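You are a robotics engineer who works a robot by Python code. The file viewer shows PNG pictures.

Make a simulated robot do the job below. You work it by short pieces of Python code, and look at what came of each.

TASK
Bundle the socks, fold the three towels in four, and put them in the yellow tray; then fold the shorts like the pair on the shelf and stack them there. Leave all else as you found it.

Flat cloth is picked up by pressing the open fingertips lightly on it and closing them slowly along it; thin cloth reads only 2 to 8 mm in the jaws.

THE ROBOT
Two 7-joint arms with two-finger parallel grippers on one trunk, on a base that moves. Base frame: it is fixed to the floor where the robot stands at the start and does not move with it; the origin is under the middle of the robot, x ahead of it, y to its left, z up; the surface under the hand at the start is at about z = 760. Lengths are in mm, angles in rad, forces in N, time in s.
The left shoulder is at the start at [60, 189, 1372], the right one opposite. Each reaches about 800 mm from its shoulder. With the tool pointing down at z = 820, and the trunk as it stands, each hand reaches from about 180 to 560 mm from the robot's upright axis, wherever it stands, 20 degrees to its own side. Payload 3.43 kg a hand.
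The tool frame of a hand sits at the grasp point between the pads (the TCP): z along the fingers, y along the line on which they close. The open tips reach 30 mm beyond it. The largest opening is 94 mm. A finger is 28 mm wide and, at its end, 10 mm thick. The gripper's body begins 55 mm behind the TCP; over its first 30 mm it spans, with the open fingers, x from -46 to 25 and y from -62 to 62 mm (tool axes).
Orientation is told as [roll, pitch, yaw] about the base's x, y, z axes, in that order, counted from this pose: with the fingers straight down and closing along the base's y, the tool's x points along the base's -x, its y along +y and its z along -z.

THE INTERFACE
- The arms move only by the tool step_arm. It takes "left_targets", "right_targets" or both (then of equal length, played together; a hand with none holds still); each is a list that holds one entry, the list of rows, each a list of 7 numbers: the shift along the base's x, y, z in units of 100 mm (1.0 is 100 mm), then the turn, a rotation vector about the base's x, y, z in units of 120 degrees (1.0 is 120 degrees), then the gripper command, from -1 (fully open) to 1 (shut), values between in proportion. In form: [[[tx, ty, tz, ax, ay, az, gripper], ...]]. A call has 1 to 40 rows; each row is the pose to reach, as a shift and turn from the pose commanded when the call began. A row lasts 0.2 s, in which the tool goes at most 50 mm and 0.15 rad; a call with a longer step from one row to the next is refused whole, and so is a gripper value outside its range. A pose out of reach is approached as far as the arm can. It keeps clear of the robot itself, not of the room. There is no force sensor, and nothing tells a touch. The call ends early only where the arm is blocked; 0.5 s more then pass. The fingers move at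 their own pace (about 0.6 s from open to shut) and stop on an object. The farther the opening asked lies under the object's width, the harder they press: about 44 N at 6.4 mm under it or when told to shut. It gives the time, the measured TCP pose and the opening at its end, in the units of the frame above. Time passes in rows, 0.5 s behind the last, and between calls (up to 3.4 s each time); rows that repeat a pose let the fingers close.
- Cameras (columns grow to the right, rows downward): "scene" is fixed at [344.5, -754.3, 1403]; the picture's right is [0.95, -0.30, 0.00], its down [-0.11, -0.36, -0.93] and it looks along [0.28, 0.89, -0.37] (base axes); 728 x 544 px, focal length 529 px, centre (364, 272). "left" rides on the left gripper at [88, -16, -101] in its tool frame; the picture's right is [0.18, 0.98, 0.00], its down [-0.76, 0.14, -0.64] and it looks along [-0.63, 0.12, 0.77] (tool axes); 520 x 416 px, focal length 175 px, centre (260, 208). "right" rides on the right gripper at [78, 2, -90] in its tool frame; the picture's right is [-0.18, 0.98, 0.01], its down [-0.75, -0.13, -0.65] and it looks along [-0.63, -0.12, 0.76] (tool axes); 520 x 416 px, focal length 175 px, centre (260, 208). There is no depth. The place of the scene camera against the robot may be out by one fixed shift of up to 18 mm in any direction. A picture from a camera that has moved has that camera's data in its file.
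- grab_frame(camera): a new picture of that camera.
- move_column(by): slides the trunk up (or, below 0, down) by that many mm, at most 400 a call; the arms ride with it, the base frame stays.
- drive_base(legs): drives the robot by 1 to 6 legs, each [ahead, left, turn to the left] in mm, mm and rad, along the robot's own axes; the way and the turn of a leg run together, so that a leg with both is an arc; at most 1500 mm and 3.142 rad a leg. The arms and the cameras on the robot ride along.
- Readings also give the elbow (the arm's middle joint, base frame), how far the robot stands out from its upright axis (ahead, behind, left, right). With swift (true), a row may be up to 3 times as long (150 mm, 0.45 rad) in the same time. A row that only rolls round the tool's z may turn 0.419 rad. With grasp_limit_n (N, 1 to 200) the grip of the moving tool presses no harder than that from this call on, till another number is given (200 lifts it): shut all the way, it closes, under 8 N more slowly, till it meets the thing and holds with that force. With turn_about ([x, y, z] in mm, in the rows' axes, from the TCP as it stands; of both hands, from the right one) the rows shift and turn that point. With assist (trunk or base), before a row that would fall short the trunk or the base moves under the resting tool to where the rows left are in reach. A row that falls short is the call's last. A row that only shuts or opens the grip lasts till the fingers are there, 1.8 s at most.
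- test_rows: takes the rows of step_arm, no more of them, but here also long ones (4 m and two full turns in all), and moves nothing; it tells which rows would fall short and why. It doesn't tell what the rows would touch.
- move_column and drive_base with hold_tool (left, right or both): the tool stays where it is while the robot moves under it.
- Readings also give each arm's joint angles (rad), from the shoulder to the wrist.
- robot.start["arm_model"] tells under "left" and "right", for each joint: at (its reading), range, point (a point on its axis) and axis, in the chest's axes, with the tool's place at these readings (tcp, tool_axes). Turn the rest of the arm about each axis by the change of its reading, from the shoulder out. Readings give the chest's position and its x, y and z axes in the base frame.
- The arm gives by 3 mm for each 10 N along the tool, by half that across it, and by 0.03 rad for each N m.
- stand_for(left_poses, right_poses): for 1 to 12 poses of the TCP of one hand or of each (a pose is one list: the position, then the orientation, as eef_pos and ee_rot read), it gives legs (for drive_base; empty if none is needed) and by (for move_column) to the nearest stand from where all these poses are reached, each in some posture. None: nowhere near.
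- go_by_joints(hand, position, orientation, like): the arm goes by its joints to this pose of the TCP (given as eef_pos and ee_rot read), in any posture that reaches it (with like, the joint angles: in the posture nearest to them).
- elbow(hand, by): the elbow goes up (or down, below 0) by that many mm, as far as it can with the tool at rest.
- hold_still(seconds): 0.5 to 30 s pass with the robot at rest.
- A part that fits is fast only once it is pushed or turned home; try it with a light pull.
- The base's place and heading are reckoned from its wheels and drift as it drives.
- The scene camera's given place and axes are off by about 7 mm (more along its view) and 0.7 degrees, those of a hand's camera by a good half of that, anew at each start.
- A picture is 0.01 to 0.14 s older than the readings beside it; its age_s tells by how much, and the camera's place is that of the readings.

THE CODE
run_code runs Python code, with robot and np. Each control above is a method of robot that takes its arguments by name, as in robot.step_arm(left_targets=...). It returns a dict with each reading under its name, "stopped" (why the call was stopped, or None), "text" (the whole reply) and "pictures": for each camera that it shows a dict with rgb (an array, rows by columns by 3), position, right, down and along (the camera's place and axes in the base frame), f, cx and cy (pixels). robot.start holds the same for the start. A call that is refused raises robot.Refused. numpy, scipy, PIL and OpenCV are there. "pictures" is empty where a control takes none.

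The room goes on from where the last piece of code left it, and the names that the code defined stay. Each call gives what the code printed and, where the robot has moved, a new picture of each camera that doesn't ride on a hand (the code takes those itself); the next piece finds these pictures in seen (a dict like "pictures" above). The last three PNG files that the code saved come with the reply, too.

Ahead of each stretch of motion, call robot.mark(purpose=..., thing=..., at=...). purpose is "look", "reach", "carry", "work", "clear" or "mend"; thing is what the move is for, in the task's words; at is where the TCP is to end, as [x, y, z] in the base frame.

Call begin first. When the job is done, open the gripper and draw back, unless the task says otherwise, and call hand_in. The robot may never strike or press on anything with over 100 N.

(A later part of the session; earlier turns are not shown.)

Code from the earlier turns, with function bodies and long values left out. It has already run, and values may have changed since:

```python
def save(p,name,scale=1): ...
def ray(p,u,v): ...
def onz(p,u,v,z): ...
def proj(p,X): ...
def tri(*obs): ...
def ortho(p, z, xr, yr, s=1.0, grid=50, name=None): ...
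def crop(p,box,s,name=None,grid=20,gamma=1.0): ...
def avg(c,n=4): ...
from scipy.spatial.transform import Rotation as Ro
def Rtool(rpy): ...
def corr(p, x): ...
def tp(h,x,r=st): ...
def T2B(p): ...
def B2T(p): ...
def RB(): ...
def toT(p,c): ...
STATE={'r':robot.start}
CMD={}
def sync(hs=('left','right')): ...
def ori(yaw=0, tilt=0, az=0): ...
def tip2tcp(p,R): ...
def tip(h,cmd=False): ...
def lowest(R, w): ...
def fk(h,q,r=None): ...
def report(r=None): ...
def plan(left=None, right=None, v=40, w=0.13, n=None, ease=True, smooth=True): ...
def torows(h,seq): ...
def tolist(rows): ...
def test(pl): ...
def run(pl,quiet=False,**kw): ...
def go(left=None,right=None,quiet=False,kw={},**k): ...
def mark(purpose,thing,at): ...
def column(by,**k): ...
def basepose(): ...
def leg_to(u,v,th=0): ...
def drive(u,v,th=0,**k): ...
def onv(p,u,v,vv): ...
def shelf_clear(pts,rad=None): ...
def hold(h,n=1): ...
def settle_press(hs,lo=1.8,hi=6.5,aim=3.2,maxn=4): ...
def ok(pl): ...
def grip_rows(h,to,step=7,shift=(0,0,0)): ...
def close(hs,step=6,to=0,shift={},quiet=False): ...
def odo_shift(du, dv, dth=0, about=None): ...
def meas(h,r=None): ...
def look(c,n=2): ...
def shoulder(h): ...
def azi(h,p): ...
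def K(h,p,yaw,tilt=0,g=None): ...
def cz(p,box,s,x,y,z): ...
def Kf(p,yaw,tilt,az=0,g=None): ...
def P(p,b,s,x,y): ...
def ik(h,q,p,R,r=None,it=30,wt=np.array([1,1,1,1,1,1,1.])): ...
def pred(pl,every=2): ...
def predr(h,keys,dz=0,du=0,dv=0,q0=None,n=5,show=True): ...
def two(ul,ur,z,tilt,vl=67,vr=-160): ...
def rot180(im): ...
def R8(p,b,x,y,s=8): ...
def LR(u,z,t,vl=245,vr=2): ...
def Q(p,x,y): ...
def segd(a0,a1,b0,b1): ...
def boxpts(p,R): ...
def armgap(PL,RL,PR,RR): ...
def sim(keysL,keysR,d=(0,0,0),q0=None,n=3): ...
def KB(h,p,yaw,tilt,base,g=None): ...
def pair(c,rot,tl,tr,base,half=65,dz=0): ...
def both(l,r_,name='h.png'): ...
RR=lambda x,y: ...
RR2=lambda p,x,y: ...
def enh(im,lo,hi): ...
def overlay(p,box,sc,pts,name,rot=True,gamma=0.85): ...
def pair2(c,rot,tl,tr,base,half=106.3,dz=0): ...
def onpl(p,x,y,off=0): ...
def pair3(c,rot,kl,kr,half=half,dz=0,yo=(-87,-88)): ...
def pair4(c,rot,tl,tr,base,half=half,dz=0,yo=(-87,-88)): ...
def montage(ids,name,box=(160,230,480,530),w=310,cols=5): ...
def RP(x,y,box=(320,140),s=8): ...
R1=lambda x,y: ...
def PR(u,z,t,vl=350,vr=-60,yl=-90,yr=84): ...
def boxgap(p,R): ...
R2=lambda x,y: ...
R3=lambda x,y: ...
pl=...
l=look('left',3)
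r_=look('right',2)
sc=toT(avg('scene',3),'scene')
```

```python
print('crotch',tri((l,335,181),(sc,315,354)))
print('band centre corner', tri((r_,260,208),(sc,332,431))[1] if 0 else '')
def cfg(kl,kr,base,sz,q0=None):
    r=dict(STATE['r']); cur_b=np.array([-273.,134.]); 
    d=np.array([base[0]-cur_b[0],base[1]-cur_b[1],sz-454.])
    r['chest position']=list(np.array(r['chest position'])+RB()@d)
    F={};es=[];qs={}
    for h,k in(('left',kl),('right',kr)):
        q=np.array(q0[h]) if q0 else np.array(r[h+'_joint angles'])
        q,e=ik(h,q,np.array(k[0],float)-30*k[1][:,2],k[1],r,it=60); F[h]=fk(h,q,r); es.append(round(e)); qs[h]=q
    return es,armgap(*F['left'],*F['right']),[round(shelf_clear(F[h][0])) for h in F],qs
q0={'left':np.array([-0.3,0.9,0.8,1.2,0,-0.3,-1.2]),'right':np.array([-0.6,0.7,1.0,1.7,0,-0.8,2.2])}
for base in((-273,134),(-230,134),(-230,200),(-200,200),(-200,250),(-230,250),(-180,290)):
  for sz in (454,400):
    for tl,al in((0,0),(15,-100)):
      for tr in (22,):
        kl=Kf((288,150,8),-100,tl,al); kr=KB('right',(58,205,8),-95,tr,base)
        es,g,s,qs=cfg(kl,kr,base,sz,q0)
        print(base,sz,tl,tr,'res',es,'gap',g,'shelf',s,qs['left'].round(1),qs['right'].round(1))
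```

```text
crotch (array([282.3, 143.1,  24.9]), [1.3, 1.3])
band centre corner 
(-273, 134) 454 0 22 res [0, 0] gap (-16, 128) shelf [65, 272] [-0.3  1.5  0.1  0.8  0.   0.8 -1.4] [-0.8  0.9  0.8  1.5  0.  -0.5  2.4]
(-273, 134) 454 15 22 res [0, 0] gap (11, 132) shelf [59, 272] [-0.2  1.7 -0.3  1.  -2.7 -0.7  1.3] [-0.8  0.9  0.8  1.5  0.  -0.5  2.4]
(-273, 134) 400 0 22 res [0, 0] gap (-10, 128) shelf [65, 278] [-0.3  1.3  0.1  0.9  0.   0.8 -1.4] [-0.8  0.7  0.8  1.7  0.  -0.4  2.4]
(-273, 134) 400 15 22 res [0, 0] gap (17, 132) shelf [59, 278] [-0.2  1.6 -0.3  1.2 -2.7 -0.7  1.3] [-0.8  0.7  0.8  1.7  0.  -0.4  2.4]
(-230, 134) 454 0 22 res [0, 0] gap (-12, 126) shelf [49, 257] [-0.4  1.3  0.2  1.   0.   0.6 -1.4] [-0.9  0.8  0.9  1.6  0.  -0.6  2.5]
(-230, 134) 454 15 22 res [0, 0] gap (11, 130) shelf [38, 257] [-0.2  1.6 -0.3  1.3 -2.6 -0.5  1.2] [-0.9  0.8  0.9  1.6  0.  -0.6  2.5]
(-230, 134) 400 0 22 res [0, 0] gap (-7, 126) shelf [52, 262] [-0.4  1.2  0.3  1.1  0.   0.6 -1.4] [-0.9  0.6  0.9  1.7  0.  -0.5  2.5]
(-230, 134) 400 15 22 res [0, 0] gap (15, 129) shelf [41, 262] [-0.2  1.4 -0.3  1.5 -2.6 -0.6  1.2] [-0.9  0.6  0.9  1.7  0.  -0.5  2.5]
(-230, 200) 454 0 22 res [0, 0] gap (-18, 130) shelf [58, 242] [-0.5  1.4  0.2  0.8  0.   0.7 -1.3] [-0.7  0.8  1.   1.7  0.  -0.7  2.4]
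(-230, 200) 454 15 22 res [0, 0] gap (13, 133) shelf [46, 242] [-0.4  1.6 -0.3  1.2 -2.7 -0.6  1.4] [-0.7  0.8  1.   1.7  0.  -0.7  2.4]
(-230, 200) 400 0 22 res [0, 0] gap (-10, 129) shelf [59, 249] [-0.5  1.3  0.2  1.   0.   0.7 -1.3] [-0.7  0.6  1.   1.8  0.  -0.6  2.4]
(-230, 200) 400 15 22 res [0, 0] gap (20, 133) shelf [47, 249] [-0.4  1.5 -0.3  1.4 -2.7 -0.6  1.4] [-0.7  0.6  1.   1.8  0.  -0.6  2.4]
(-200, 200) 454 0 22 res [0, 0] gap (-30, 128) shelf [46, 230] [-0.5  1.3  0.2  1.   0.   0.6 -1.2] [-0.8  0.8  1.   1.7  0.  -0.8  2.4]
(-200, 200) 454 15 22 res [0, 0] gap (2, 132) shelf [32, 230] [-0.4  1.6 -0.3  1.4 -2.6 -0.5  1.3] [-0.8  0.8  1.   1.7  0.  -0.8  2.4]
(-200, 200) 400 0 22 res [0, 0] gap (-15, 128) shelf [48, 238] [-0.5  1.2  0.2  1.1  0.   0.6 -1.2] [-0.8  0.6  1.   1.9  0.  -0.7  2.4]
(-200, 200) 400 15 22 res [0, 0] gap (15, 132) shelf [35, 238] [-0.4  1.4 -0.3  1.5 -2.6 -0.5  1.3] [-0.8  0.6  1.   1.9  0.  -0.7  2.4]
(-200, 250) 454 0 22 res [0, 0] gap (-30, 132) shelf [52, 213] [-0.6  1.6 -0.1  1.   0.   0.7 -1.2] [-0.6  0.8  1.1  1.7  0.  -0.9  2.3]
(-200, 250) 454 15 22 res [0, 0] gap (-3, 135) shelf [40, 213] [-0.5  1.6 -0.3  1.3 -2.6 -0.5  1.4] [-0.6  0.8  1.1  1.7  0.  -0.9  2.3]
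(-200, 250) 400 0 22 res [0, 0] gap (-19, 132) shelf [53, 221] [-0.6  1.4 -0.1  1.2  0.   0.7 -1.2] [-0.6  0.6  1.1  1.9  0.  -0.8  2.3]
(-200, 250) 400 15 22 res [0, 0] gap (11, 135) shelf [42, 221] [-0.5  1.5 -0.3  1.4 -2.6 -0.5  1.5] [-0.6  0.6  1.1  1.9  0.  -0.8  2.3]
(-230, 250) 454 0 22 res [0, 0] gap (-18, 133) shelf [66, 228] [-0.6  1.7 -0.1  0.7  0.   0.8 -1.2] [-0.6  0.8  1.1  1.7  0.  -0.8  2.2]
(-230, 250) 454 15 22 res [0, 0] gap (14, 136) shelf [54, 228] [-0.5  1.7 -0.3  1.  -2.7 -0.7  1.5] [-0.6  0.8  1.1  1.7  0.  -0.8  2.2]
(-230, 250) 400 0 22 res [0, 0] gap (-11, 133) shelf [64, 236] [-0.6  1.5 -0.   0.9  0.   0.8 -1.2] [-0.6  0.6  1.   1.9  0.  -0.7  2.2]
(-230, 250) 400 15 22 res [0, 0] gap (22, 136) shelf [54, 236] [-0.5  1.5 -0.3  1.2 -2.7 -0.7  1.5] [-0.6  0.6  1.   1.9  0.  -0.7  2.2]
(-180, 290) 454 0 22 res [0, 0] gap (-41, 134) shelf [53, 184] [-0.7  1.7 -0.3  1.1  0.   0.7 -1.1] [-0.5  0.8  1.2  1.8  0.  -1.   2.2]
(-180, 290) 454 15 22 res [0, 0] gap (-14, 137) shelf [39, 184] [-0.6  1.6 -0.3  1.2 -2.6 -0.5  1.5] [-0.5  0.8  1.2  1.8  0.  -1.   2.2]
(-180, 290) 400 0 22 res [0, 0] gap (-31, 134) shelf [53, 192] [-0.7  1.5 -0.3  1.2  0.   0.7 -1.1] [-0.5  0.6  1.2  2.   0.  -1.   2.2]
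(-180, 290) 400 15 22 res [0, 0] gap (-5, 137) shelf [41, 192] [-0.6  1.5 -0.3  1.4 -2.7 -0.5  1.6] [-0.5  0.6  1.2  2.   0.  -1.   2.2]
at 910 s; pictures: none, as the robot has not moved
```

```python
q0={'left':np.array([-0.3,1.4,0.2,0.9,0.3,0.7,-1.5]),'right':np.array([-0.6,0.7,1.0,1.7,0,-0.8,2.2])}
for base in((-273,134),(-273,180)):
  for sz in (454,):
    for tl,al in((0,0),(12,-70),(20,-80),(25,-90)):
      for tr,ar,vr in ((22,40,205),(30,55,205),(35,60,205),(40,60,205),(22,35,140),(30,50,140)):
        kl=Kf((280,148,8),-100,tl,al); kr=Kf((58,vr,8),-95,tr,ar)
        es,g,s,qs=cfg(kl,kr,base,sz,q0)
        print(base,sz,(tl,al),(tr,ar,vr),'res',es,'gap',g,'shelf',s,qs['left'].round(1),qs['right'].round(1))
```

```text
(-273, 134) 454 (0, 0) (22, 40, 205) res [0, 0] gap (-18, 122) shelf [69, 276] [-0.3  1.5  0.1  0.8  0.   0.7 -1.4] [-0.8  0.9  0.8  1.5  0.1 -0.5  2.4]
(-273, 134) 454 (0, 0) (30, 55, 205) res [0, 0] gap (7, 121) shelf [69, 263] [-0.3  1.5  0.1  0.8  0.   0.7 -1.4] [-0.7  0.9  0.9  1.5 -0.2 -0.7  2.5]
(-273, 134) 454 (0, 0) (35, 60, 205) res [0, 0] gap (22, 122) shelf [69, 256] [-0.3  1.5  0.1  0.8  0.   0.7 -1.4] [-0.6  0.9  1.   1.5 -0.3 -0.8  2.6]
(-273, 134) 454 (0, 0) (40, 60, 205) res [0, 0] gap (32, 125) shelf [69, 256] [-0.3  1.5  0.1  0.8  0.   0.7 -1.4] [-0.6  0.9  1.   1.5 -0.4 -0.9  2.6]
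(-273, 134) 454 (0, 0) (22, 35, 140) res [0, 0] gap (18, 121) shelf [69, 260] [-0.3  1.5  0.1  0.8  0.   0.7 -1.4] [-0.6  0.8  0.9  1.6  0.  -0.6  2.3]
(-273, 134) 454 (0, 0) (30, 50, 140) res [0, 0] gap (49, 122) shelf [69, 248] [-0.3  1.5  0.1  0.8  0.   0.7 -1.4] [-0.5  0.9  1.   1.6 -0.3 -0.8  2.4]
(-273, 134) 454 (12, -70) (22, 40, 205) res [0, 0] gap (6, 114) shelf [76, 276] [-0.3  1.3  0.3  0.9  0.4  0.5 -1.8] [-0.8  0.9  0.8  1.5  0.1 -0.5  2.4]
(-273, 134) 454 (12, -70) (30, 55, 205) res [0, 0] gap (32, 114) shelf [76, 263] [-0.3  1.3  0.3  0.9  0.4  0.5 -1.8] [-0.7  0.9  0.9  1.5 -0.2 -0.7  2.5]
(-273, 134) 454 (12, -70) (35, 60, 205) res [0, 0] gap (44, 113) shelf [76, 256] [-0.3  1.3  0.3  0.9  0.4  0.5 -1.8] [-0.6  0.9  1.   1.5 -0.3 -0.8  2.6]
(-273, 134) 454 (12, -70) (40, 60, 205) res [0, 0] gap (51, 116) shelf [76, 256] [-0.3  1.3  0.3  0.9  0.4  0.5 -1.8] [-0.6  0.9  1.   1.5 -0.4 -0.9  2.6]
(-273, 134) 454 (12, -70) (22, 35, 140) res [0, 0] gap (42, 112) shelf [76, 260] [-0.3  1.3  0.3  0.9  0.4  0.5 -1.8] [-0.6  0.8  0.9  1.6  0.  -0.6  2.3]
(-273, 134) 454 (12, -70) (30, 50, 140) res [0, 0] gap (71, 115) shelf [76, 248] [-0.3  1.3  0.3  0.9  0.4  0.5 -1.8] [-0.5  0.9  1.   1.6 -0.3 -0.8  2.4]
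(-273, 134) 454 (20, -80) (22, 40, 205) res [0, 0] gap (21, 116) shelf [78, 276] [-0.2  1.3  0.3  0.9  0.7  0.5 -2.1] [-0.8  0.9  0.8  1.5  0.1 -0.5  2.4]
(-273, 134) 454 (20, -80) (30, 55, 205) res [0, 0] gap (49, 113) shelf [78, 263] [-0.2  1.3  0.3  0.9  0.7  0.5 -2.1] [-0.7  0.9  0.9  1.5 -0.2 -0.7  2.5]
(-273, 134) 454 (20, -80) (35, 60, 205) res [0, 0] gap (62, 113) shelf [78, 256] [-0.2  1.3  0.3  0.9  0.7  0.5 -2.1] [-0.6  0.9  1.   1.5 -0.3 -0.8  2.6]
(-273, 134) 454 (20, -80) (40, 60, 205) res [0, 0] gap (69, 117) shelf [78, 256] [-0.2  1.3  0.3  0.9  0.7  0.5 -2.1] [-0.6  0.9  1.   1.5 -0.4 -0.9  2.6]
(-273, 134) 454 (20, -80) (22, 35, 140) res [0, 0] gap (59, 114) shelf [78, 260] [-0.2  1.3  0.3  0.9  0.7  0.5 -2.1] [-0.6  0.8  0.9  1.6  0.  -0.6  2.3]
(-273, 134) 454 (20, -80) (30, 50, 140) res [0, 0] gap (90, 118) shelf [78, 248] [-0.2  1.3  0.3  0.9  0.7  0.5 -2.1] [-0.5  0.9  1.   1.6 -0.3 -0.8  2.4]
(-273, 134) 454 (25, -90) (22, 40, 205) res [0, 0] gap (28, 119) shelf [75, 276] [-0.2  1.4  0.3  0.8  0.7  0.7 -2.2] [-0.8  0.9  0.8  1.5  0.1 -0.5  2.4]
(-273, 134) 454 (25, -90) (30, 55, 205) res [0, 0] gap (58, 119) shelf [75, 263] [-0.2  1.4  0.3  0.8  0.7  0.7 -2.2] [-0.7  0.9  0.9  1.5 -0.2 -0.7  2.5]
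(-273, 134) 454 (25, -90) (35, 60, 205) res [0, 0] gap (74, 119) shelf [75, 256] [-0.2  1.4  0.3  0.8  0.7  0.7 -2.2] [-0.6  0.9  1.   1.5 -0.3 -0.8  2.6]
(-273, 134) 454 (25, -90) (40, 60, 205) res [0, 0] gap (81, 123) shelf [75, 256] [-0.2  1.4  0.3  0.8  0.7  0.7 -2.2] [-0.6  0.9  1.   1.5 -0.4 -0.9  2.6]
(-273, 134) 454 (25, -90) (22, 35, 140) res [0, 0] gap (69, 120) shelf [75, 260] [-0.2  1.4  0.3  0.8  0.7  0.7 -2.2] [-0.6  0.8  0.9  1.6  0.  -0.6  2.3]
(-273, 134) 454 (25, -90) (30, 50, 140) res [0, 0] gap (104, 125) shelf [75, 248] [-0.2  1.4  0.3  0.8  0.7  0.7 -2.2] [-0.5  0.9  1.   1.6 -0.3 -0.8  2.4]
(-273, 180) 454 (0, 0) (22, 40, 205) res [0, 0] gap (-17, 122) shelf [75, 261] [-0.4  1.6  0.   0.7  0.   0.8 -1.3] [-0.7  0.8  0.9  1.6 -0.  -0.6  2.3]
(-273, 180) 454 (0, 0) (30, 55, 205) res [0, 0] gap (12, 121) shelf [75, 247] [-0.4  1.6  0.   0.7  0.   0.8 -1.3] [-0.5  0.9  1.   1.5 -0.3 -0.7  2.5]
(-273, 180) 454 (0, 0) (35, 60, 205) res [0, 0] gap (30, 122) shelf [75, 239] [-0.4  1.6  0.   0.7  0.   0.8 -1.3] [-0.5  0.9  1.   1.5 -0.4 -0.9  2.5]
(-273, 180) 454 (0, 0) (40, 60, 205) res [0, 0] gap (43, 125) shelf [75, 238] [-0.4  1.6  0.   0.7  0.   0.8 -1.3] [-0.4  0.9  1.   1.5 -0.5 -1.   2.5]
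(-273, 180) 454 (0, 0) (22, 35, 140) res [0, 0] gap (27, 121) shelf [75, 245] [-0.4  1.6  0.   0.7  0.   0.8 -1.3] [-0.5  0.8  1.   1.6 -0.1 -0.7  2.2]
(-273, 180) 454 (0, 0) (30, 50, 140) res [0, 0] gap (68, 122) shelf [75, 233] [-0.4  1.6  0.   0.7  0.   0.8 -1.3] [-0.3  0.8  1.   1.6 -0.4 -0.8  2.3]
(-273, 180) 454 (12, -70) (22, 40, 205) res [0, 0] gap (8, 114) shelf [80, 261] [-0.4  1.4  0.2  0.9  0.3  0.5 -1.7] [-0.7  0.8  0.9  1.6 -0.  -0.6  2.3]
(-273, 180) 454 (12, -70) (30, 55, 205) res [0, 0] gap (37, 114) shelf [80, 247] [-0.4  1.4  0.2  0.9  0.3  0.5 -1.7] [-0.5  0.9  1.   1.5 -0.3 -0.7  2.5]
(-273, 180) 454 (12, -70) (35, 60, 205) res [0, 0] gap (54, 113) shelf [80, 239] [-0.4  1.4  0.2  0.9  0.3  0.5 -1.7] [-0.5  0.9  1.   1.5 -0.4 -0.9  2.5]
(-273, 180) 454 (12, -70) (40, 60, 205) res [0, 0] gap (61, 116) shelf [80, 238] [-0.4  1.4  0.2  0.9  0.3  0.5 -1.7] [-0.4  0.9  1.   1.5 -0.5 -1.   2.5]
(-273, 180) 454 (12, -70) (22, 35, 140) res [0, 0] gap (51, 112) shelf [80, 245] [-0.4  1.4  0.2  0.9  0.3  0.5 -1.7] [-0.5  0.8  1.   1.6 -0.1 -0.7  2.2]
(-273, 180) 454 (12, -70) (30, 50, 140) res [0, 0] gap (89, 115) shelf [80, 233] [-0.4  1.4  0.2  0.9  0.3  0.5 -1.7] [-0.3  0.8  1.   1.6 -0.4 -0.8  2.3]
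(-273, 180) 454 (20, -80) (22, 40, 205) res [0, 0] gap (25, 116) shelf [81, 261] [-0.3  1.4  0.3  0.9  0.6  0.6 -2. ] [-0.7  0.8  0.9  1.6 -0.  -0.6  2.3]
(-273, 180) 454 (20, -80) (30, 55, 205) res [0, 0] gap (56, 114) shelf [81, 247] [-0.3  1.4  0.3  0.9  0.6  0.6 -2. ] [-0.5  0.9  1.   1.5 -0.3 -0.7  2.5]
(-273, 180) 454 (20, -80) (35, 60, 205) res [0, 0] gap (73, 113) shelf [81, 239] [-0.3  1.4  0.3  0.9  0.6  0.6 -2. ] [-0.5  0.9  1.   1.5 -0.4 -0.9  2.5]
(-273, 180) 454 (20, -80) (40, 60, 205) res [0, 0] gap (82, 117) shelf [81, 238] [-0.3  1.4  0.3  0.9  0.6  0.6 -2. ] [-0.4  0.9  1.   1.5 -0.5 -1.   2.5]
(-273, 180) 454 (20, -80) (22, 35, 140) res [0, 0] gap (71, 114) shelf [81, 245] [-0.3  1.4  0.3  0.9  0.6  0.6 -2. ] [-0.5  0.8  1.   1.6 -0.1 -0.7  2.2]
(-273, 180) 454 (20, -80) (30, 50, 140) res [0, 0] gap (109, 118) shelf [81, 233] [-0.3  1.4  0.3  0.9  0.6  0.6 -2. ] [-0.3  0.8  1.   1.6 -0.4 -0.8  2.3]
(-273, 180) 454 (25, -90) (22, 40, 205) res [0, 0] gap (35, 119) shelf [78, 261] [-0.2  1.5  0.2  0.8  0.7  0.7 -2.1] [-0.7  0.8  0.9  1.6 -0.  -0.6  2.3]
(-273, 180) 454 (25, -90) (30, 55, 205) res [0, 0] gap (68, 119) shelf [78, 247] [-0.2  1.5  0.2  0.8  0.7  0.7 -2.1] [-0.5  0.9  1.   1.5 -0.3 -0.7  2.5]
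(-273, 180) 454 (25, -90) (35, 60, 205) res [0, 0] gap (87, 119) shelf [78, 239] [-0.2  1.5  0.2  0.8  0.7  0.7 -2.1] [-0.5  0.9  1.   1.5 -0.4 -0.9  2.5]
(-273, 180) 454 (25, -90) (40, 60, 205) res [0, 0] gap (97, 123) shelf [78, 238] [-0.2  1.5  0.2  0.8  0.7  0.7 -2.1] [-0.4  0.9  1.   1.5 -0.5 -1.   2.5]
(-273, 180) 454 (25, -90) (22, 35, 140) res [0, 0] gap (84, 120) shelf [78, 245] [-0.2  1.5  0.2  0.8  0.7  0.7 -2.1] [-0.5  0.8  1.   1.6 -0.1 -0.7  2.2]
(-273, 180) 454 (25, -90) (30, 50, 140) res [0, 0] gap (125, 125) shelf [78, 233] [-0.2  1.5  0.2  0.8  0.7  0.7 -2.1] [-0.3  0.8  1.   1.6 -0.4 -0.8  2.3]
at 910 s; pictures: none, as the robot has not moved
```

```python
HL=126
def pk(c,rot,kl,kr,half=HL,yo=(6,6)):
    a=np.radians(rot); e=np.array([-np.sin(a),np.cos(a),0])*half; c=np.array(c,float)
    return Kf(c+e,rot+yo[0],*kl),Kf(c-e,rot+yo[1],*kr)
qp=cfg(Kf((276,150,6),-98,20,-100),Kf((63,205,8),-98,30,52),(-273,134),454,q0); print(qp)
qp=qp[3]
ks=[pk((150,175,70),-97,(20,-85),(30,48),half=118),pk((135,170,150),-85,(20,-60),(30,40),half=120)]
q1=sim([k[0] for k in ks],[k[1] for k in ks],q0=qp)
print('column +200')
ks=[pk((135,170,350),-85,(20,-60),(30,40),half=120),pk((140,165,420),-60,(22,-30),(28,25)),pk((150,155,520),-30,(32,-12),(35,12)),pk((165,145,620),-8,(45,-8),(45,8)),pk((175,140,700),0,(55,-8),(55,8))]
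q2=sim([k[0] for k in ks],[k[1] for k in ks],d=(0,0,200),q0=q1)
print('drive')
B=(-150,310)
ks=[pair4(c,0,t,t,B,half=HL,yo=(6,6)) for c,t in (((298,316,700),55),((460,314,710),58),((625,313,700),60),((625,313,672),60),((540,313,595),52),((450,313,505),45),((372,313,420),38))]
q3=sim([k[0] for k in ks],[k[1] for k in ks],d=(123,176,200),q0=q2)
```

```text
([0, 0], (46, 120), [69, 264], {'left': array([-0.185,  1.473,  0.192,  0.794,  0.525,  0.751, -1.928]), 'right': array([-0.693,  0.886,  0.916,  1.493, -0.169, -0.674,  2.567])})
[267. 161.  70.] [ 33. 189.  70.] res 0 gap 51 126 shelf 51 qL [-0.2  1.1  0.7  0.6 -2. ] qR [-0.8  1.8 -0.1 -0.7  2.4]
[255. 180. 150.] [ 15. 160. 150.] res 0 gap 67 141 shelf 51 qL [-0.2  1.4  0.8  0.4 -1.9] qR [-0.8  2.1  0.1 -0.7  2.1]
column +200
[255. 180. 350.] [ 15. 160. 350.] res 0 gap 85 146 shelf 108 qL [-0.2  1.4  0.8  0.4 -1.9] qR [-0.8  2.1  0.1 -0.7  2.1]
[249. 228. 420.] [ 31. 102. 420.] res 0 gap 103 146 shelf 133 qL [-0.1  1.7  0.8  0.2 -1.5] qR [-0.7  2.3  0.2 -0.5  1.4]
[213. 264. 520.] [ 87.  46. 520.] res 0 gap 164 141 shelf 219 qL [-0.1  2.   1.1  0.1 -1.4] qR [-0.4  2.5  0.4 -0.3  0.4]
[183. 270. 620.] [147.  20. 620.] res 0 gap 168 141 shelf 325 qL [-0.1  2.2  1.3  0.  -1.2] qR [-0.3  2.6  0.8 -0.1 -0.5]
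[175. 266. 700.] [175.  14. 700.] res 7 gap 178 145 shelf 410 qL [-0.1  2.4  1.4 -0.  -1.2] qR [-0.2  2.5  0.9 -0.1 -0.8]
drive
[298. 442. 700.] [298. 190. 700.] res 6 gap 183 147 shelf 390 qL [-0.1  2.3  1.4  0.  -1.2] qR [-0.2  2.4  0.3 -0.  -0.3]
[460. 440. 710.] [460. 188. 710.] res 0 gap 176 143 shelf 364 qL [-0.1  1.8  1.4  0.  -1.2] qR [-0.1  1.8  0.1 -0.  -0.1]
[625. 439. 700.] [625. 187. 700.] res 0 gap 169 139 shelf 349 qL [-0.1  1.2  0.   0.2  0.2] qR [-0.1  1.1 -0.   0.2 -0. ]
[625. 439. 672.] [625. 187. 672.] res 0 gap 169 139 shelf 321 qL [-0.1  1.3  0.   0.2  0.2] qR [-0.1  1.2 -0.   0.2  0. ]
[540. 439. 595.] [540. 187. 595.] res 0 gap 170 139 shelf 264 qL [-0.1  1.7  0.  -0.   0.2] qR [-0.1  1.5  0.  -0.  -0. ]
[450. 439. 505.] [450. 187. 505.] res 0 gap 171 140 shelf 189 qL [-0.1  2.  -0.  -0.3  0.2] qR [-0.1  1.8  0.  -0.2  0. ]
[372. 439. 420.] [372. 187. 420.] res 0 gap 172 140 shelf 124 qL [-0.1  2.2 -0.  -0.5  0.2] qR [-0.1  1.9  0.  -0.4  0. ]
at 910 s; pictures: none, as the robot has not moved
```

```python
kR=Kf(tip('right',True),84,20,azi('right',tip('right',True)))
print('approach')
L=[Kf((140,200,110),-94,26,-45),Kf((220,170,90),-97,24,-80),Kf((281,150,45),-98,20,-100),Kf((281,150,6),-98,20,-100)]
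R_=[K('right',(60,-40,90),40,22),K('right',(55,70,110),-40,24),Kf((55,203,45),-98,30,52),Kf((55,205,8),-98,30,52)]
qa=sim(L,R_,n=6)
ks=[pk((150,175,70),-97,(22,-85),(30,48),half=118),pk((135,170,160),-85,(25,-60),(30,40),half=122),pk((135,165,240),-60,(33,-32),(32,28)),pk((160,155,300),-30,(40,-15),(38,15))]
ks+=[pair4((190,145,340),0,45,45,(-273,134),half=HL,yo=(6,6))]
q1=sim([k[0] for k in ks],[k[1] for k in ks],q0=qa,n=5)
print('column, drive')
B=(-200,310)
ks=[pair4(c,0,t,t,B,half=HL,yo=(6,6)) for c,t in (((263,321,540),45),((268,318,620),52),((285,316,700),58),((460,314,712),68),((625,313,700),72),((625,313,672),72),((540,313,595),66),((450,313,505),60),((372,313,420),52))]
q3=sim([k[0] for k in ks],[k[1] for k in ks],d=(73,176,200),q0=q1)
print([round(boxgap(k[0][0]-30*k[0][1][:,2],k[0][1])) for k in ks])
```

```text
approach
[140 200 110] [ 60 -40  90] res 0 gap 192 151 shelf 210 qL [-0.2  1.8 -0.6 -0.4 -0.8] qR [-0.1  2.  -0.  -0.7 -0.6]
[220 170  90] [ 55  70 110] res 0 gap 134 110 shelf 91 qL [-0.1  1.7 -2.  -0.4  0.5] qR [-0.4  2.   0.  -0.7  1.1]
[281 150  45] [ 55 203  45] res 0 gap 43 103 shelf 40 qL [-0.2  1.1 -2.6 -0.7  1.2] qR [-0.7  1.7 -0.2 -0.7  2.6]
[281 150   6] [ 55 205   8] res 0 gap 39 133 shelf 44 qL [-0.2  1.  -2.6 -0.7  1.2] qR [-0.7  1.6 -0.1 -0.7  2.6]
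[267. 161.  70.] [ 33. 189.  70.] res 0 gap 42 134 shelf 51 qL [-0.2  1.4 -2.4 -0.5  1. ] qR [-0.8  1.8 -0.1 -0.8  2.4]
[257. 181. 160.] [ 13. 159. 160.] res 0 gap 59 140 shelf 52 qL [-0.1  1.8 -2.  -0.4  0.8] qR [-0.8  2.2  0.1 -0.7  2.1]
[244. 228. 240.] [ 26. 102. 240.] res 0 gap 98 145 shelf 73 qL [-0.1  2.1 -1.  -0.3  0.2] qR [-0.7  2.5  0.2 -0.6  1.4]
[223. 264. 300.] [ 97.  46. 300.] res 0 gap 165 145 shelf 118 qL [-0.1  2.2 -0.4 -0.3  0.1] qR [-0.4  2.5  0.1 -0.5  0.6]
[190. 271. 340.] [190.  19. 340.] res 0 gap 170 142 shelf 170 qL [-0.1  2.4 -0.  -0.4  0.2] qR [-0.2  2.3  0.  -0.4  0.1]
column, drive
[263. 447. 540.] [263. 195. 540.] res 0 gap 180 145 shelf 273 qL [-0.1  2.4 -0.  -0.4  0.2] qR [-0.2  2.3  0.  -0.4  0.1]
[268. 444. 620.] [268. 192. 620.] res 0 gap 181 146 shelf 293 qL [-0.1  2.4 -0.  -0.3  0.2] qR [-0.2  2.4  0.  -0.3  0.1]
[285. 442. 700.] [285. 190. 700.] res 0 gap 183 147 shelf 352 qL [-0.1  2.4 -0.  -0.1  0.3] qR [-0.2  2.3  0.  -0.1  0. ]
[460. 440. 712.] [460. 188. 712.] res 0 gap 176 143 shelf 341 qL [-0.1  1.8 -0.  -0.3  0.2] qR [-0.1  1.8  0.  -0.3 -0. ]
[625. 439. 700.] [625. 187. 700.] res 0 gap 170 139 shelf 318 qL [-0.1  1.  -0.   0.   0.2] qR [-0.1  1.  -0.   0.  -0. ]
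[625. 439. 672.] [625. 187. 672.] res 0 gap 170 139 shelf 290 qL [-0.1  1.1 -0.  -0.1  0.2] qR [-0.1  1.   0.  -0.1 -0. ]
[540. 439. 595.] [540. 187. 595.] res 0 gap 171 140 shelf 229 qL [-0.1  1.5 -0.  -0.3  0.2] qR [-0.1  1.5  0.  -0.3 -0. ]
[450. 439. 505.] [450. 187. 505.] res 0 gap 173 141 shelf 155 qL [-0.1  1.8 -0.  -0.6  0.2] qR [-0.1  1.8  0.  -0.6  0. ]
[372. 439. 420.] [372. 187. 420.] res 0 gap 175 142 shelf 109 qL [-0.1  2.  -0.  -0.8  0.2] qR [-0.1  1.9  0.  -0.7  0. ]
[228, 286, 339, 267, 245, 217, 155, 84, 61]
at 910 s; pictures: none, as the robot has not moved
```

```python
mark('clear','shorts',(55,-62,50))
p0=tip('right',True)
pl=plan(right=[(p0+[-3,0,3],None,30),(p0+[-16,-2,36],None,42)],v=[8,20])
print(ok(pl)); run(pl,quiet=True)
mark('reach','shorts',(55,205,20))
L=[Kf((140,200,112),-94,26,-45,44),Kf((220,170,95),-97,24,-80,44),Kf((276,150,62),-98,20,-100,44)]
R_=[K('right',(60,-35,95),30,22,42),K('right',(55,70,110),-45,24,42),Kf((55,195,50),-98,30,52,42)]
pl=plan(left=L,right=R_,v=40,w=0.14)
pred(pl,3); o=ok(pl); print(o)
if o:
    run(pl)
    l=look('left',3); r_=look('right',3); sc=toT(avg('scene',3),'scene')
    both(l,r_)
    ortho(l,14,(180,360),(40,280),4,10,'o.png'); ortho(r_,8,(0,160),(100,340),4,10,'o2.png')
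```

```text
5 rows: every row is in reach
True
left shelf [245, 241, 236, 230, 225, 220, 214, 208, 197, 186, 175, 162, 149, 136, 123, 111, 99, 87, 77, 68, 60, 52, 45, 39, 35, 33] res 0 j6 [-0.33, -0.37, -0.43, -0.39, -0.35, -0.38, -0.46, -0.56, -0.69] q end [-0.18  1.47 -0.2   1.22 -2.59 -0.72  1.18]
right shelf [237, 240, 243, 247, 251, 254, 257, 260, 261, 263, 265, 267, 269, 271, 274, 277, 280, 282, 281, 278, 275, 272, 269, 268, 267, 268] res 0 j6 [-0.73, -0.71, -0.71, -0.68, -0.66, -0.67, -0.66, -0.66, -0.71] q end [-0.68  0.79  0.81  1.74 -0.17 -0.72  2.55]
26 rows: right hand would fall short: row 25, 26 (row 25: joint 7 at its end (1 is at the shoulder); short by 3.0 mm and 0.89 rad; another posture of the arm reaches the last pose; with assist the robot looks for a place from which the rows are in reach)
False
at 912 s; pictures: scene
```

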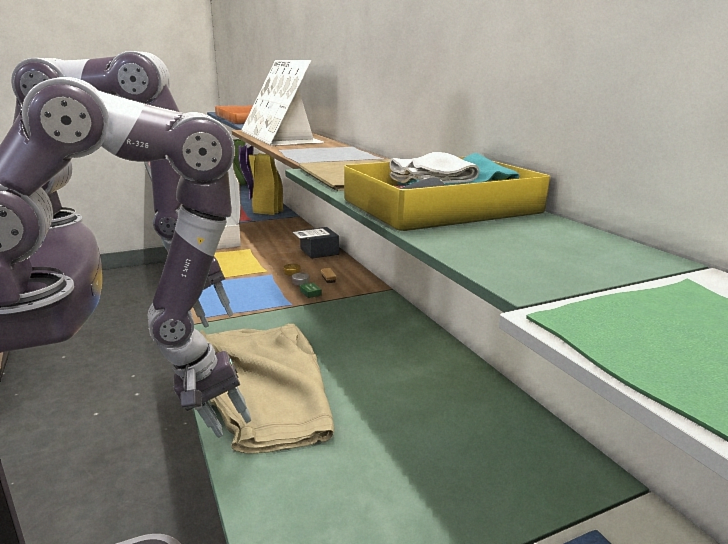

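```python
report()
pr=plan(right=R_,v=40,w=0.14); test(pr)
plL=plan(left=L,v=40,w=0.14); test(plL)
for yaw in (-90,-84):
  for t,a in ((30,52),(32,60),(26,45)):
    R2=[K('right',(60,-35,95),30,22,42),K('right',(55,70,110),-45,24,42),Kf((55,195,50),yaw,t,a,42)]
    print(yaw,t,a,end=' '); test(plan(left=L,right=R2,v=40,w=0.14))
```

```text
left tip [ 89.7 214.7 119.6] err [-0.2 -0.  -0.4] [-0.008  0.002 -0.003] open 44.2 elbow [ -7. 250. 621.] shelf 249 q [-0.34  0.35  0.9   1.92 -0.03 -0.34 -1.21]
right tip [ 56.7 -63.7  47. ] err [ 0.8  1.3 -1. ] [-0.001  0.004  0.009] open 42.4 elbow [ 44. -64. 534.] shelf 236 q [ 0.03  0.67  0.96  1.89 -0.   -0.73 -1.5 ]
t 911.9 base [-273.  134.] 0.001 shoulder z 454
26 rows: right hand would fall short: row 25 (row 25: the arm would meet the other arm; short by 13.0 mm and 4.451 rad; another posture of the arm reaches the last pose; with assist the robot looks for a place from which the rows are in reach)
7 rows: every row is in reach
-90 30 52 25 rows: every row is in reach
-90 32 60 25 rows: every row is in reach
-90 26 45 24 rows: every row is in reach
-84 30 52 24 rows: every row is in reach
-84 32 60 24 rows: every row is in reach
-84 26 45 24 rows: every row is in reach
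at 912 s; pictures: scene
```

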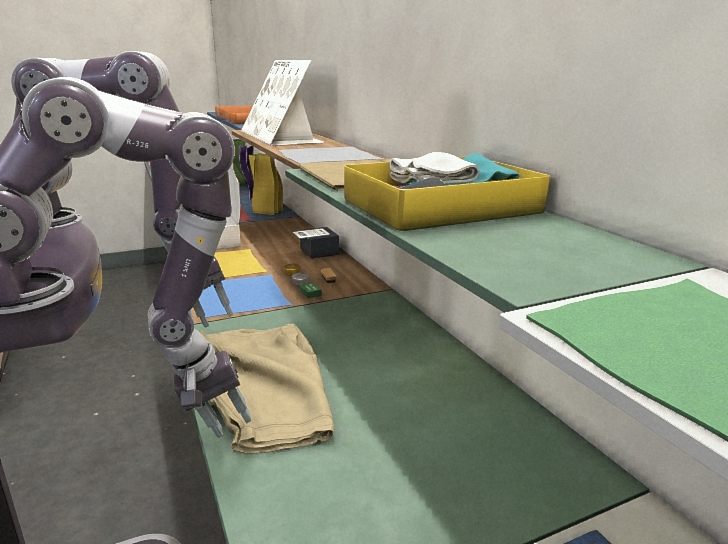

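```python
L=[Kf((140,200,112),-94,26,-45,44),Kf((220,170,95),-97,24,-80,44),Kf((272,150,58),-98,20,-96,44)]
R2=[K('right',(60,-35,95),30,22,42),K('right',(55,70,110),-45,24,42),Kf((55,192,50),-88,30,52,42)]
pl=plan(left=L,right=R2,v=40,w=0.14)
print('total turn',np.degrees(Ro.from_matrix(pl['right'][-1][1]@CMD['right'][1].T).magnitude()))
o=ok(pl)
if o:
    run(pl)
    l=look('left',3); r_=look('right',3); sc=toT(avg('scene',3),'scene')
    both(l,r_)
    ortho(l,14,(180,360),(40,280),4,10,'o.png'); ortho(r_,8,(0,160),(100,340),4,10,'o2.png')
```

```text
total turn 176.30868237084314
24 rows: every row is in reach
left tip [271.8 150.2  58.1] err [0.  0.3 0. ] [-0.004  0.008 -0.001] open 44.2 elbow [103. 264. 491.] shelf 40 q [-0.18  1.43 -0.16  1.28 -2.54 -0.66  1.12]
right tip [ 56.  193.6  49.8] err [ 1.1  1.7 -0.2] [-0.004 -0.001  0.006] open 42.4 elbow [ -2. 114. 527.] shelf 268 q [-0.68  0.78  0.84  1.73 -0.17 -0.72  2.37]
t 917.7 base [-273.  134.] -0.001 shoulder z 454
at 918 s; pictures: scene, h.png, o.png, o2.png
```

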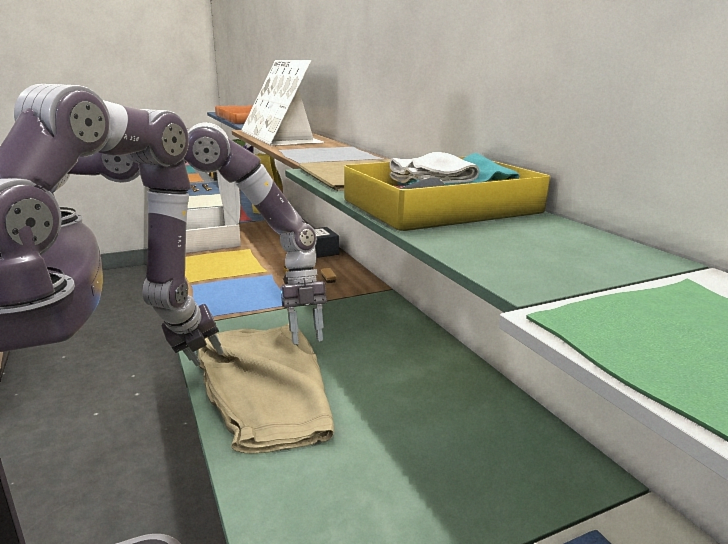

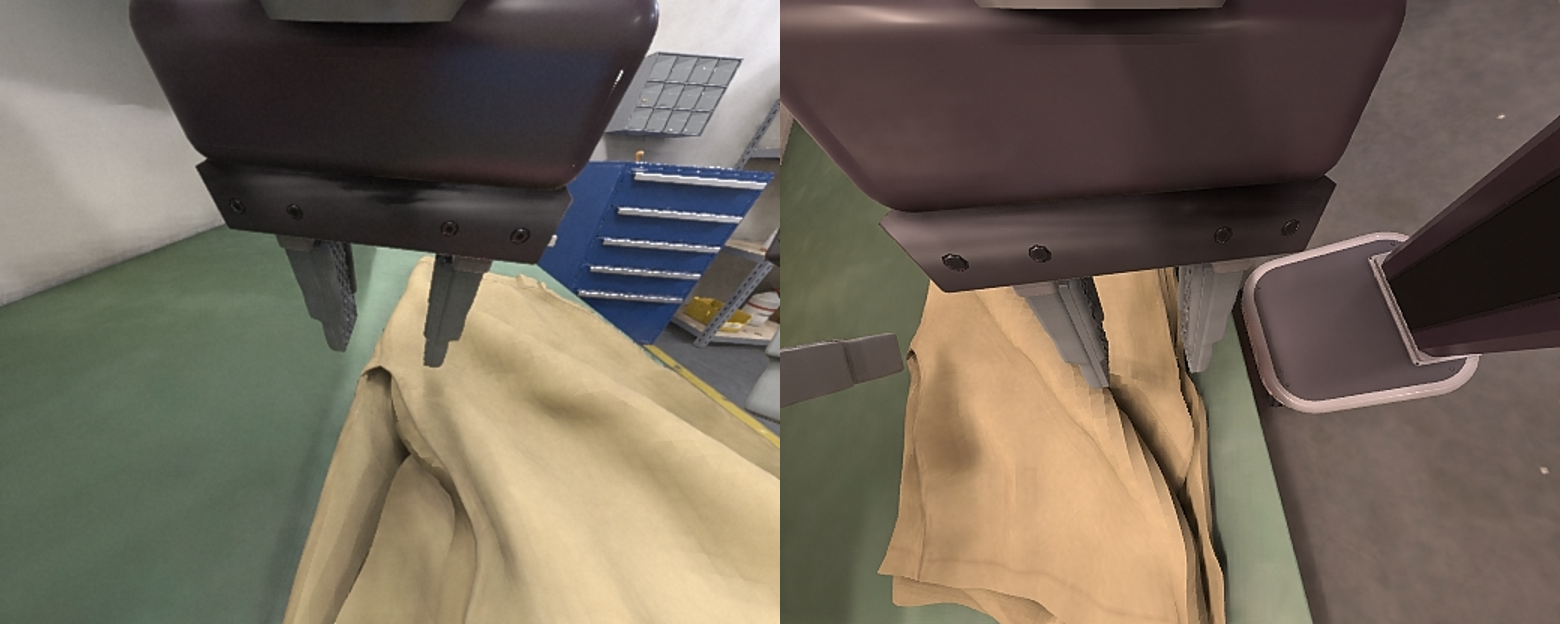

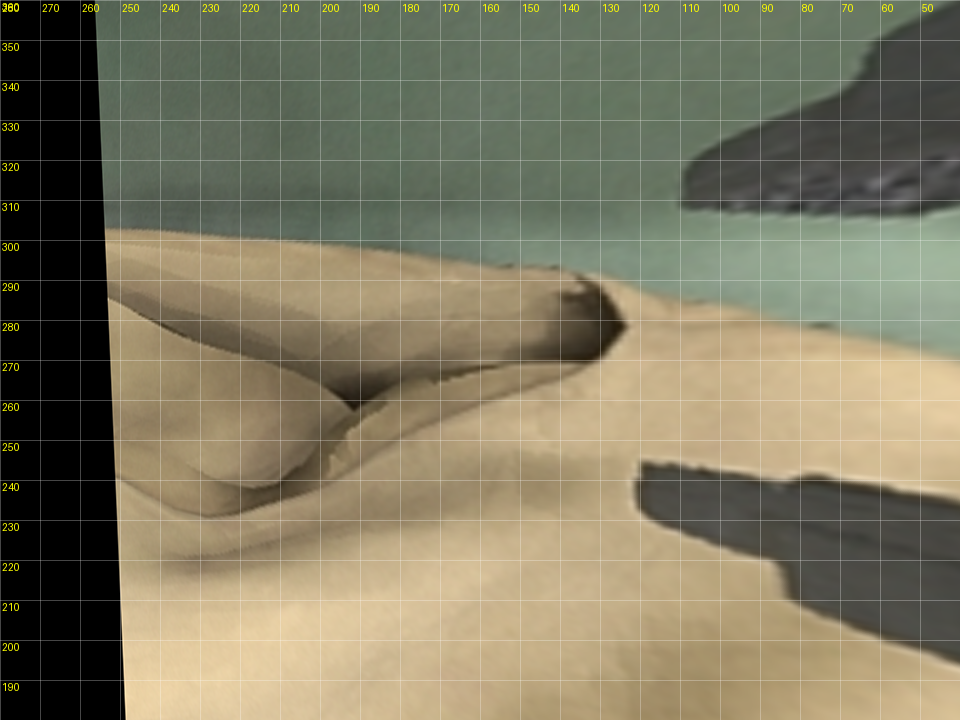

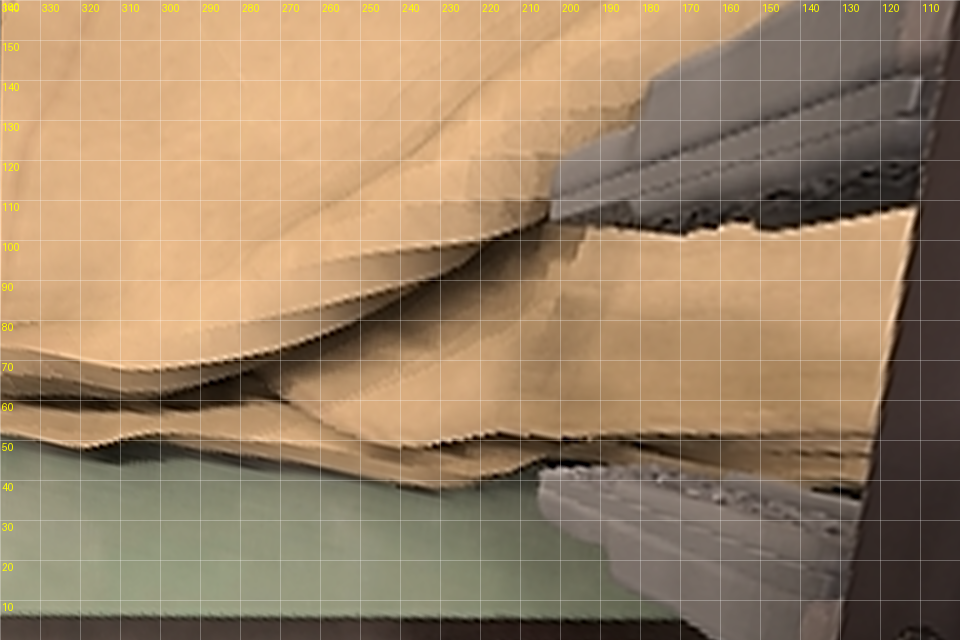

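```python
mark('reach','shorts',(54,207,14))
pl=plan(left=[Kf((277,143,28),-98,20,-98,50),Kf((277,138,8),-98,20,-98,50)],right=[Kf((52,202,30),-94,30,52,44),Kf((52,206,15),-95,30,52,44)],v=[22,12])
pred(pl,3)
if ok(pl):
    run(pl,quiet=True); settle_press(['left','right'],lo=1.6,aim=3,maxn=4); report()
    l=look('left',3); r_=look('right',3); sc=toT(avg('scene',3),'scene')
    both(l,r_); crop(sc,(160,290,360,400),6,'c2.png')
```

```text
left shelf [44, 51, 57, 63, 65] res 0 j6 [-0.66, -0.69] q end [-0.21  1.63 -0.18  1.06 -2.58 -0.7   1.19]
right shelf [267, 268, 268, 268, 268] res 0 j6 [-0.73, -0.73] q end [-0.73  0.91  0.83  1.61 -0.13 -0.73  2.51]
5 rows: every row is in reach
pressed: {'left': (np.float64(10.3), np.float64(2.2)), 'right': (np.float64(15.4), np.float64(3.5))}
left tip [276.2 137.9  10.3] err [-0.6  0.   2.2] [-0.004  0.005 -0.002] open 50.2 elbow [101. 256. 434.] shelf 65 q [-0.21  1.62 -0.17  1.06 -2.58 -0.7   1.19]
right tip [ 51.8 207.6  15.4] err [-0.1  1.7  3.5] [-0.005  0.003  0.003] open 42.1 elbow [ -7. 130. 493.] shelf 270 q [-0.73  0.91  0.82  1.61 -0.13 -0.72  2.51]
t 919.5 base [-273.  134.] -0.001 shoulder z 455
at 920 s; pictures: scene, h.png, c2.png
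```

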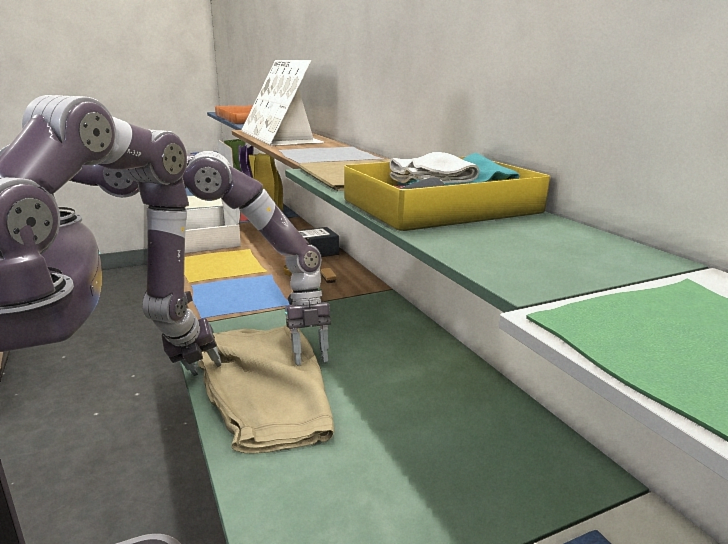

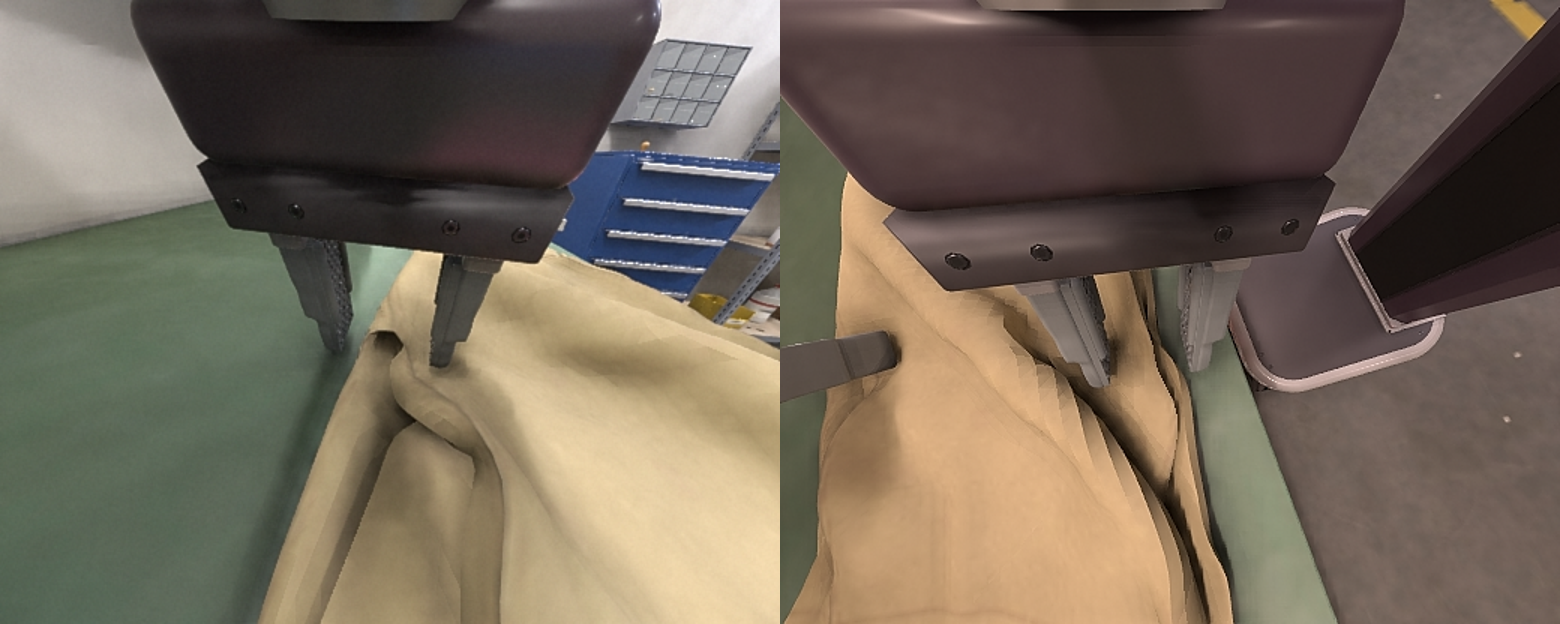

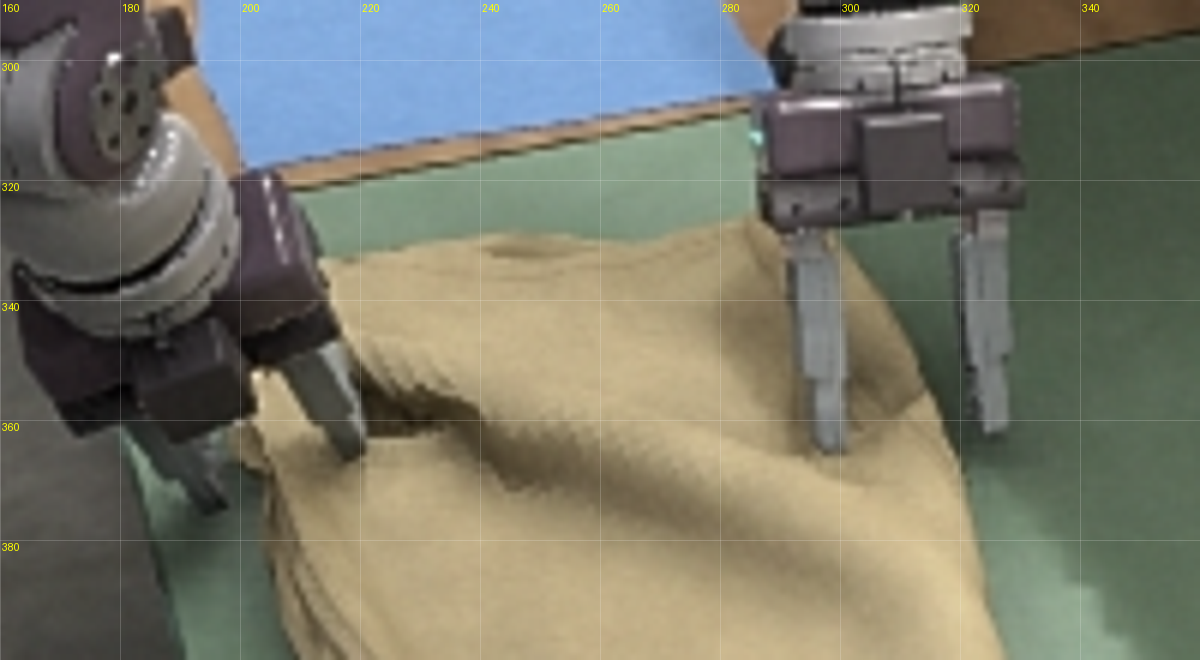

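```python
pL=tip('left',True)
pl=plan(left=[Kf(pL+[-1,0,-3],-98,20,-108)],v=10,ease=False)
if ok(pl):
    run(pl,quiet=True)
    close(['left','right'],step=6,shift={'left':(-6,1,1),'right':(11,-1,-5)})
    l=look('left',3); r_=look('right',3); sc=toT(avg('scene',3),'scene')
    both(l,r_); crop(sc,(160,290,360,400),6,'c2.png')
```

```text
1 rows: every row is in reach
left tip [271.  138.6  10.5] err [ 1.  -0.3  4.5] [-0.003  0.     0.002] open 4.7 elbow [100. 257. 425.] shelf 63 q [-0.21  1.65 -0.19  0.99 -2.64 -0.79  1.26]
right tip [ 61.2 207.   10.7] err [-1.7  1.9  3.7] [0.002 0.001 0.006] open 7.5 elbow [ -0. 124. 488.] shelf 262 q [-0.7   0.93  0.81  1.58 -0.17 -0.71  2.51]
t 922.9 base [-273.  134.] 0.001 shoulder z 454
at 923 s; pictures: scene, h.png, c2.png
```

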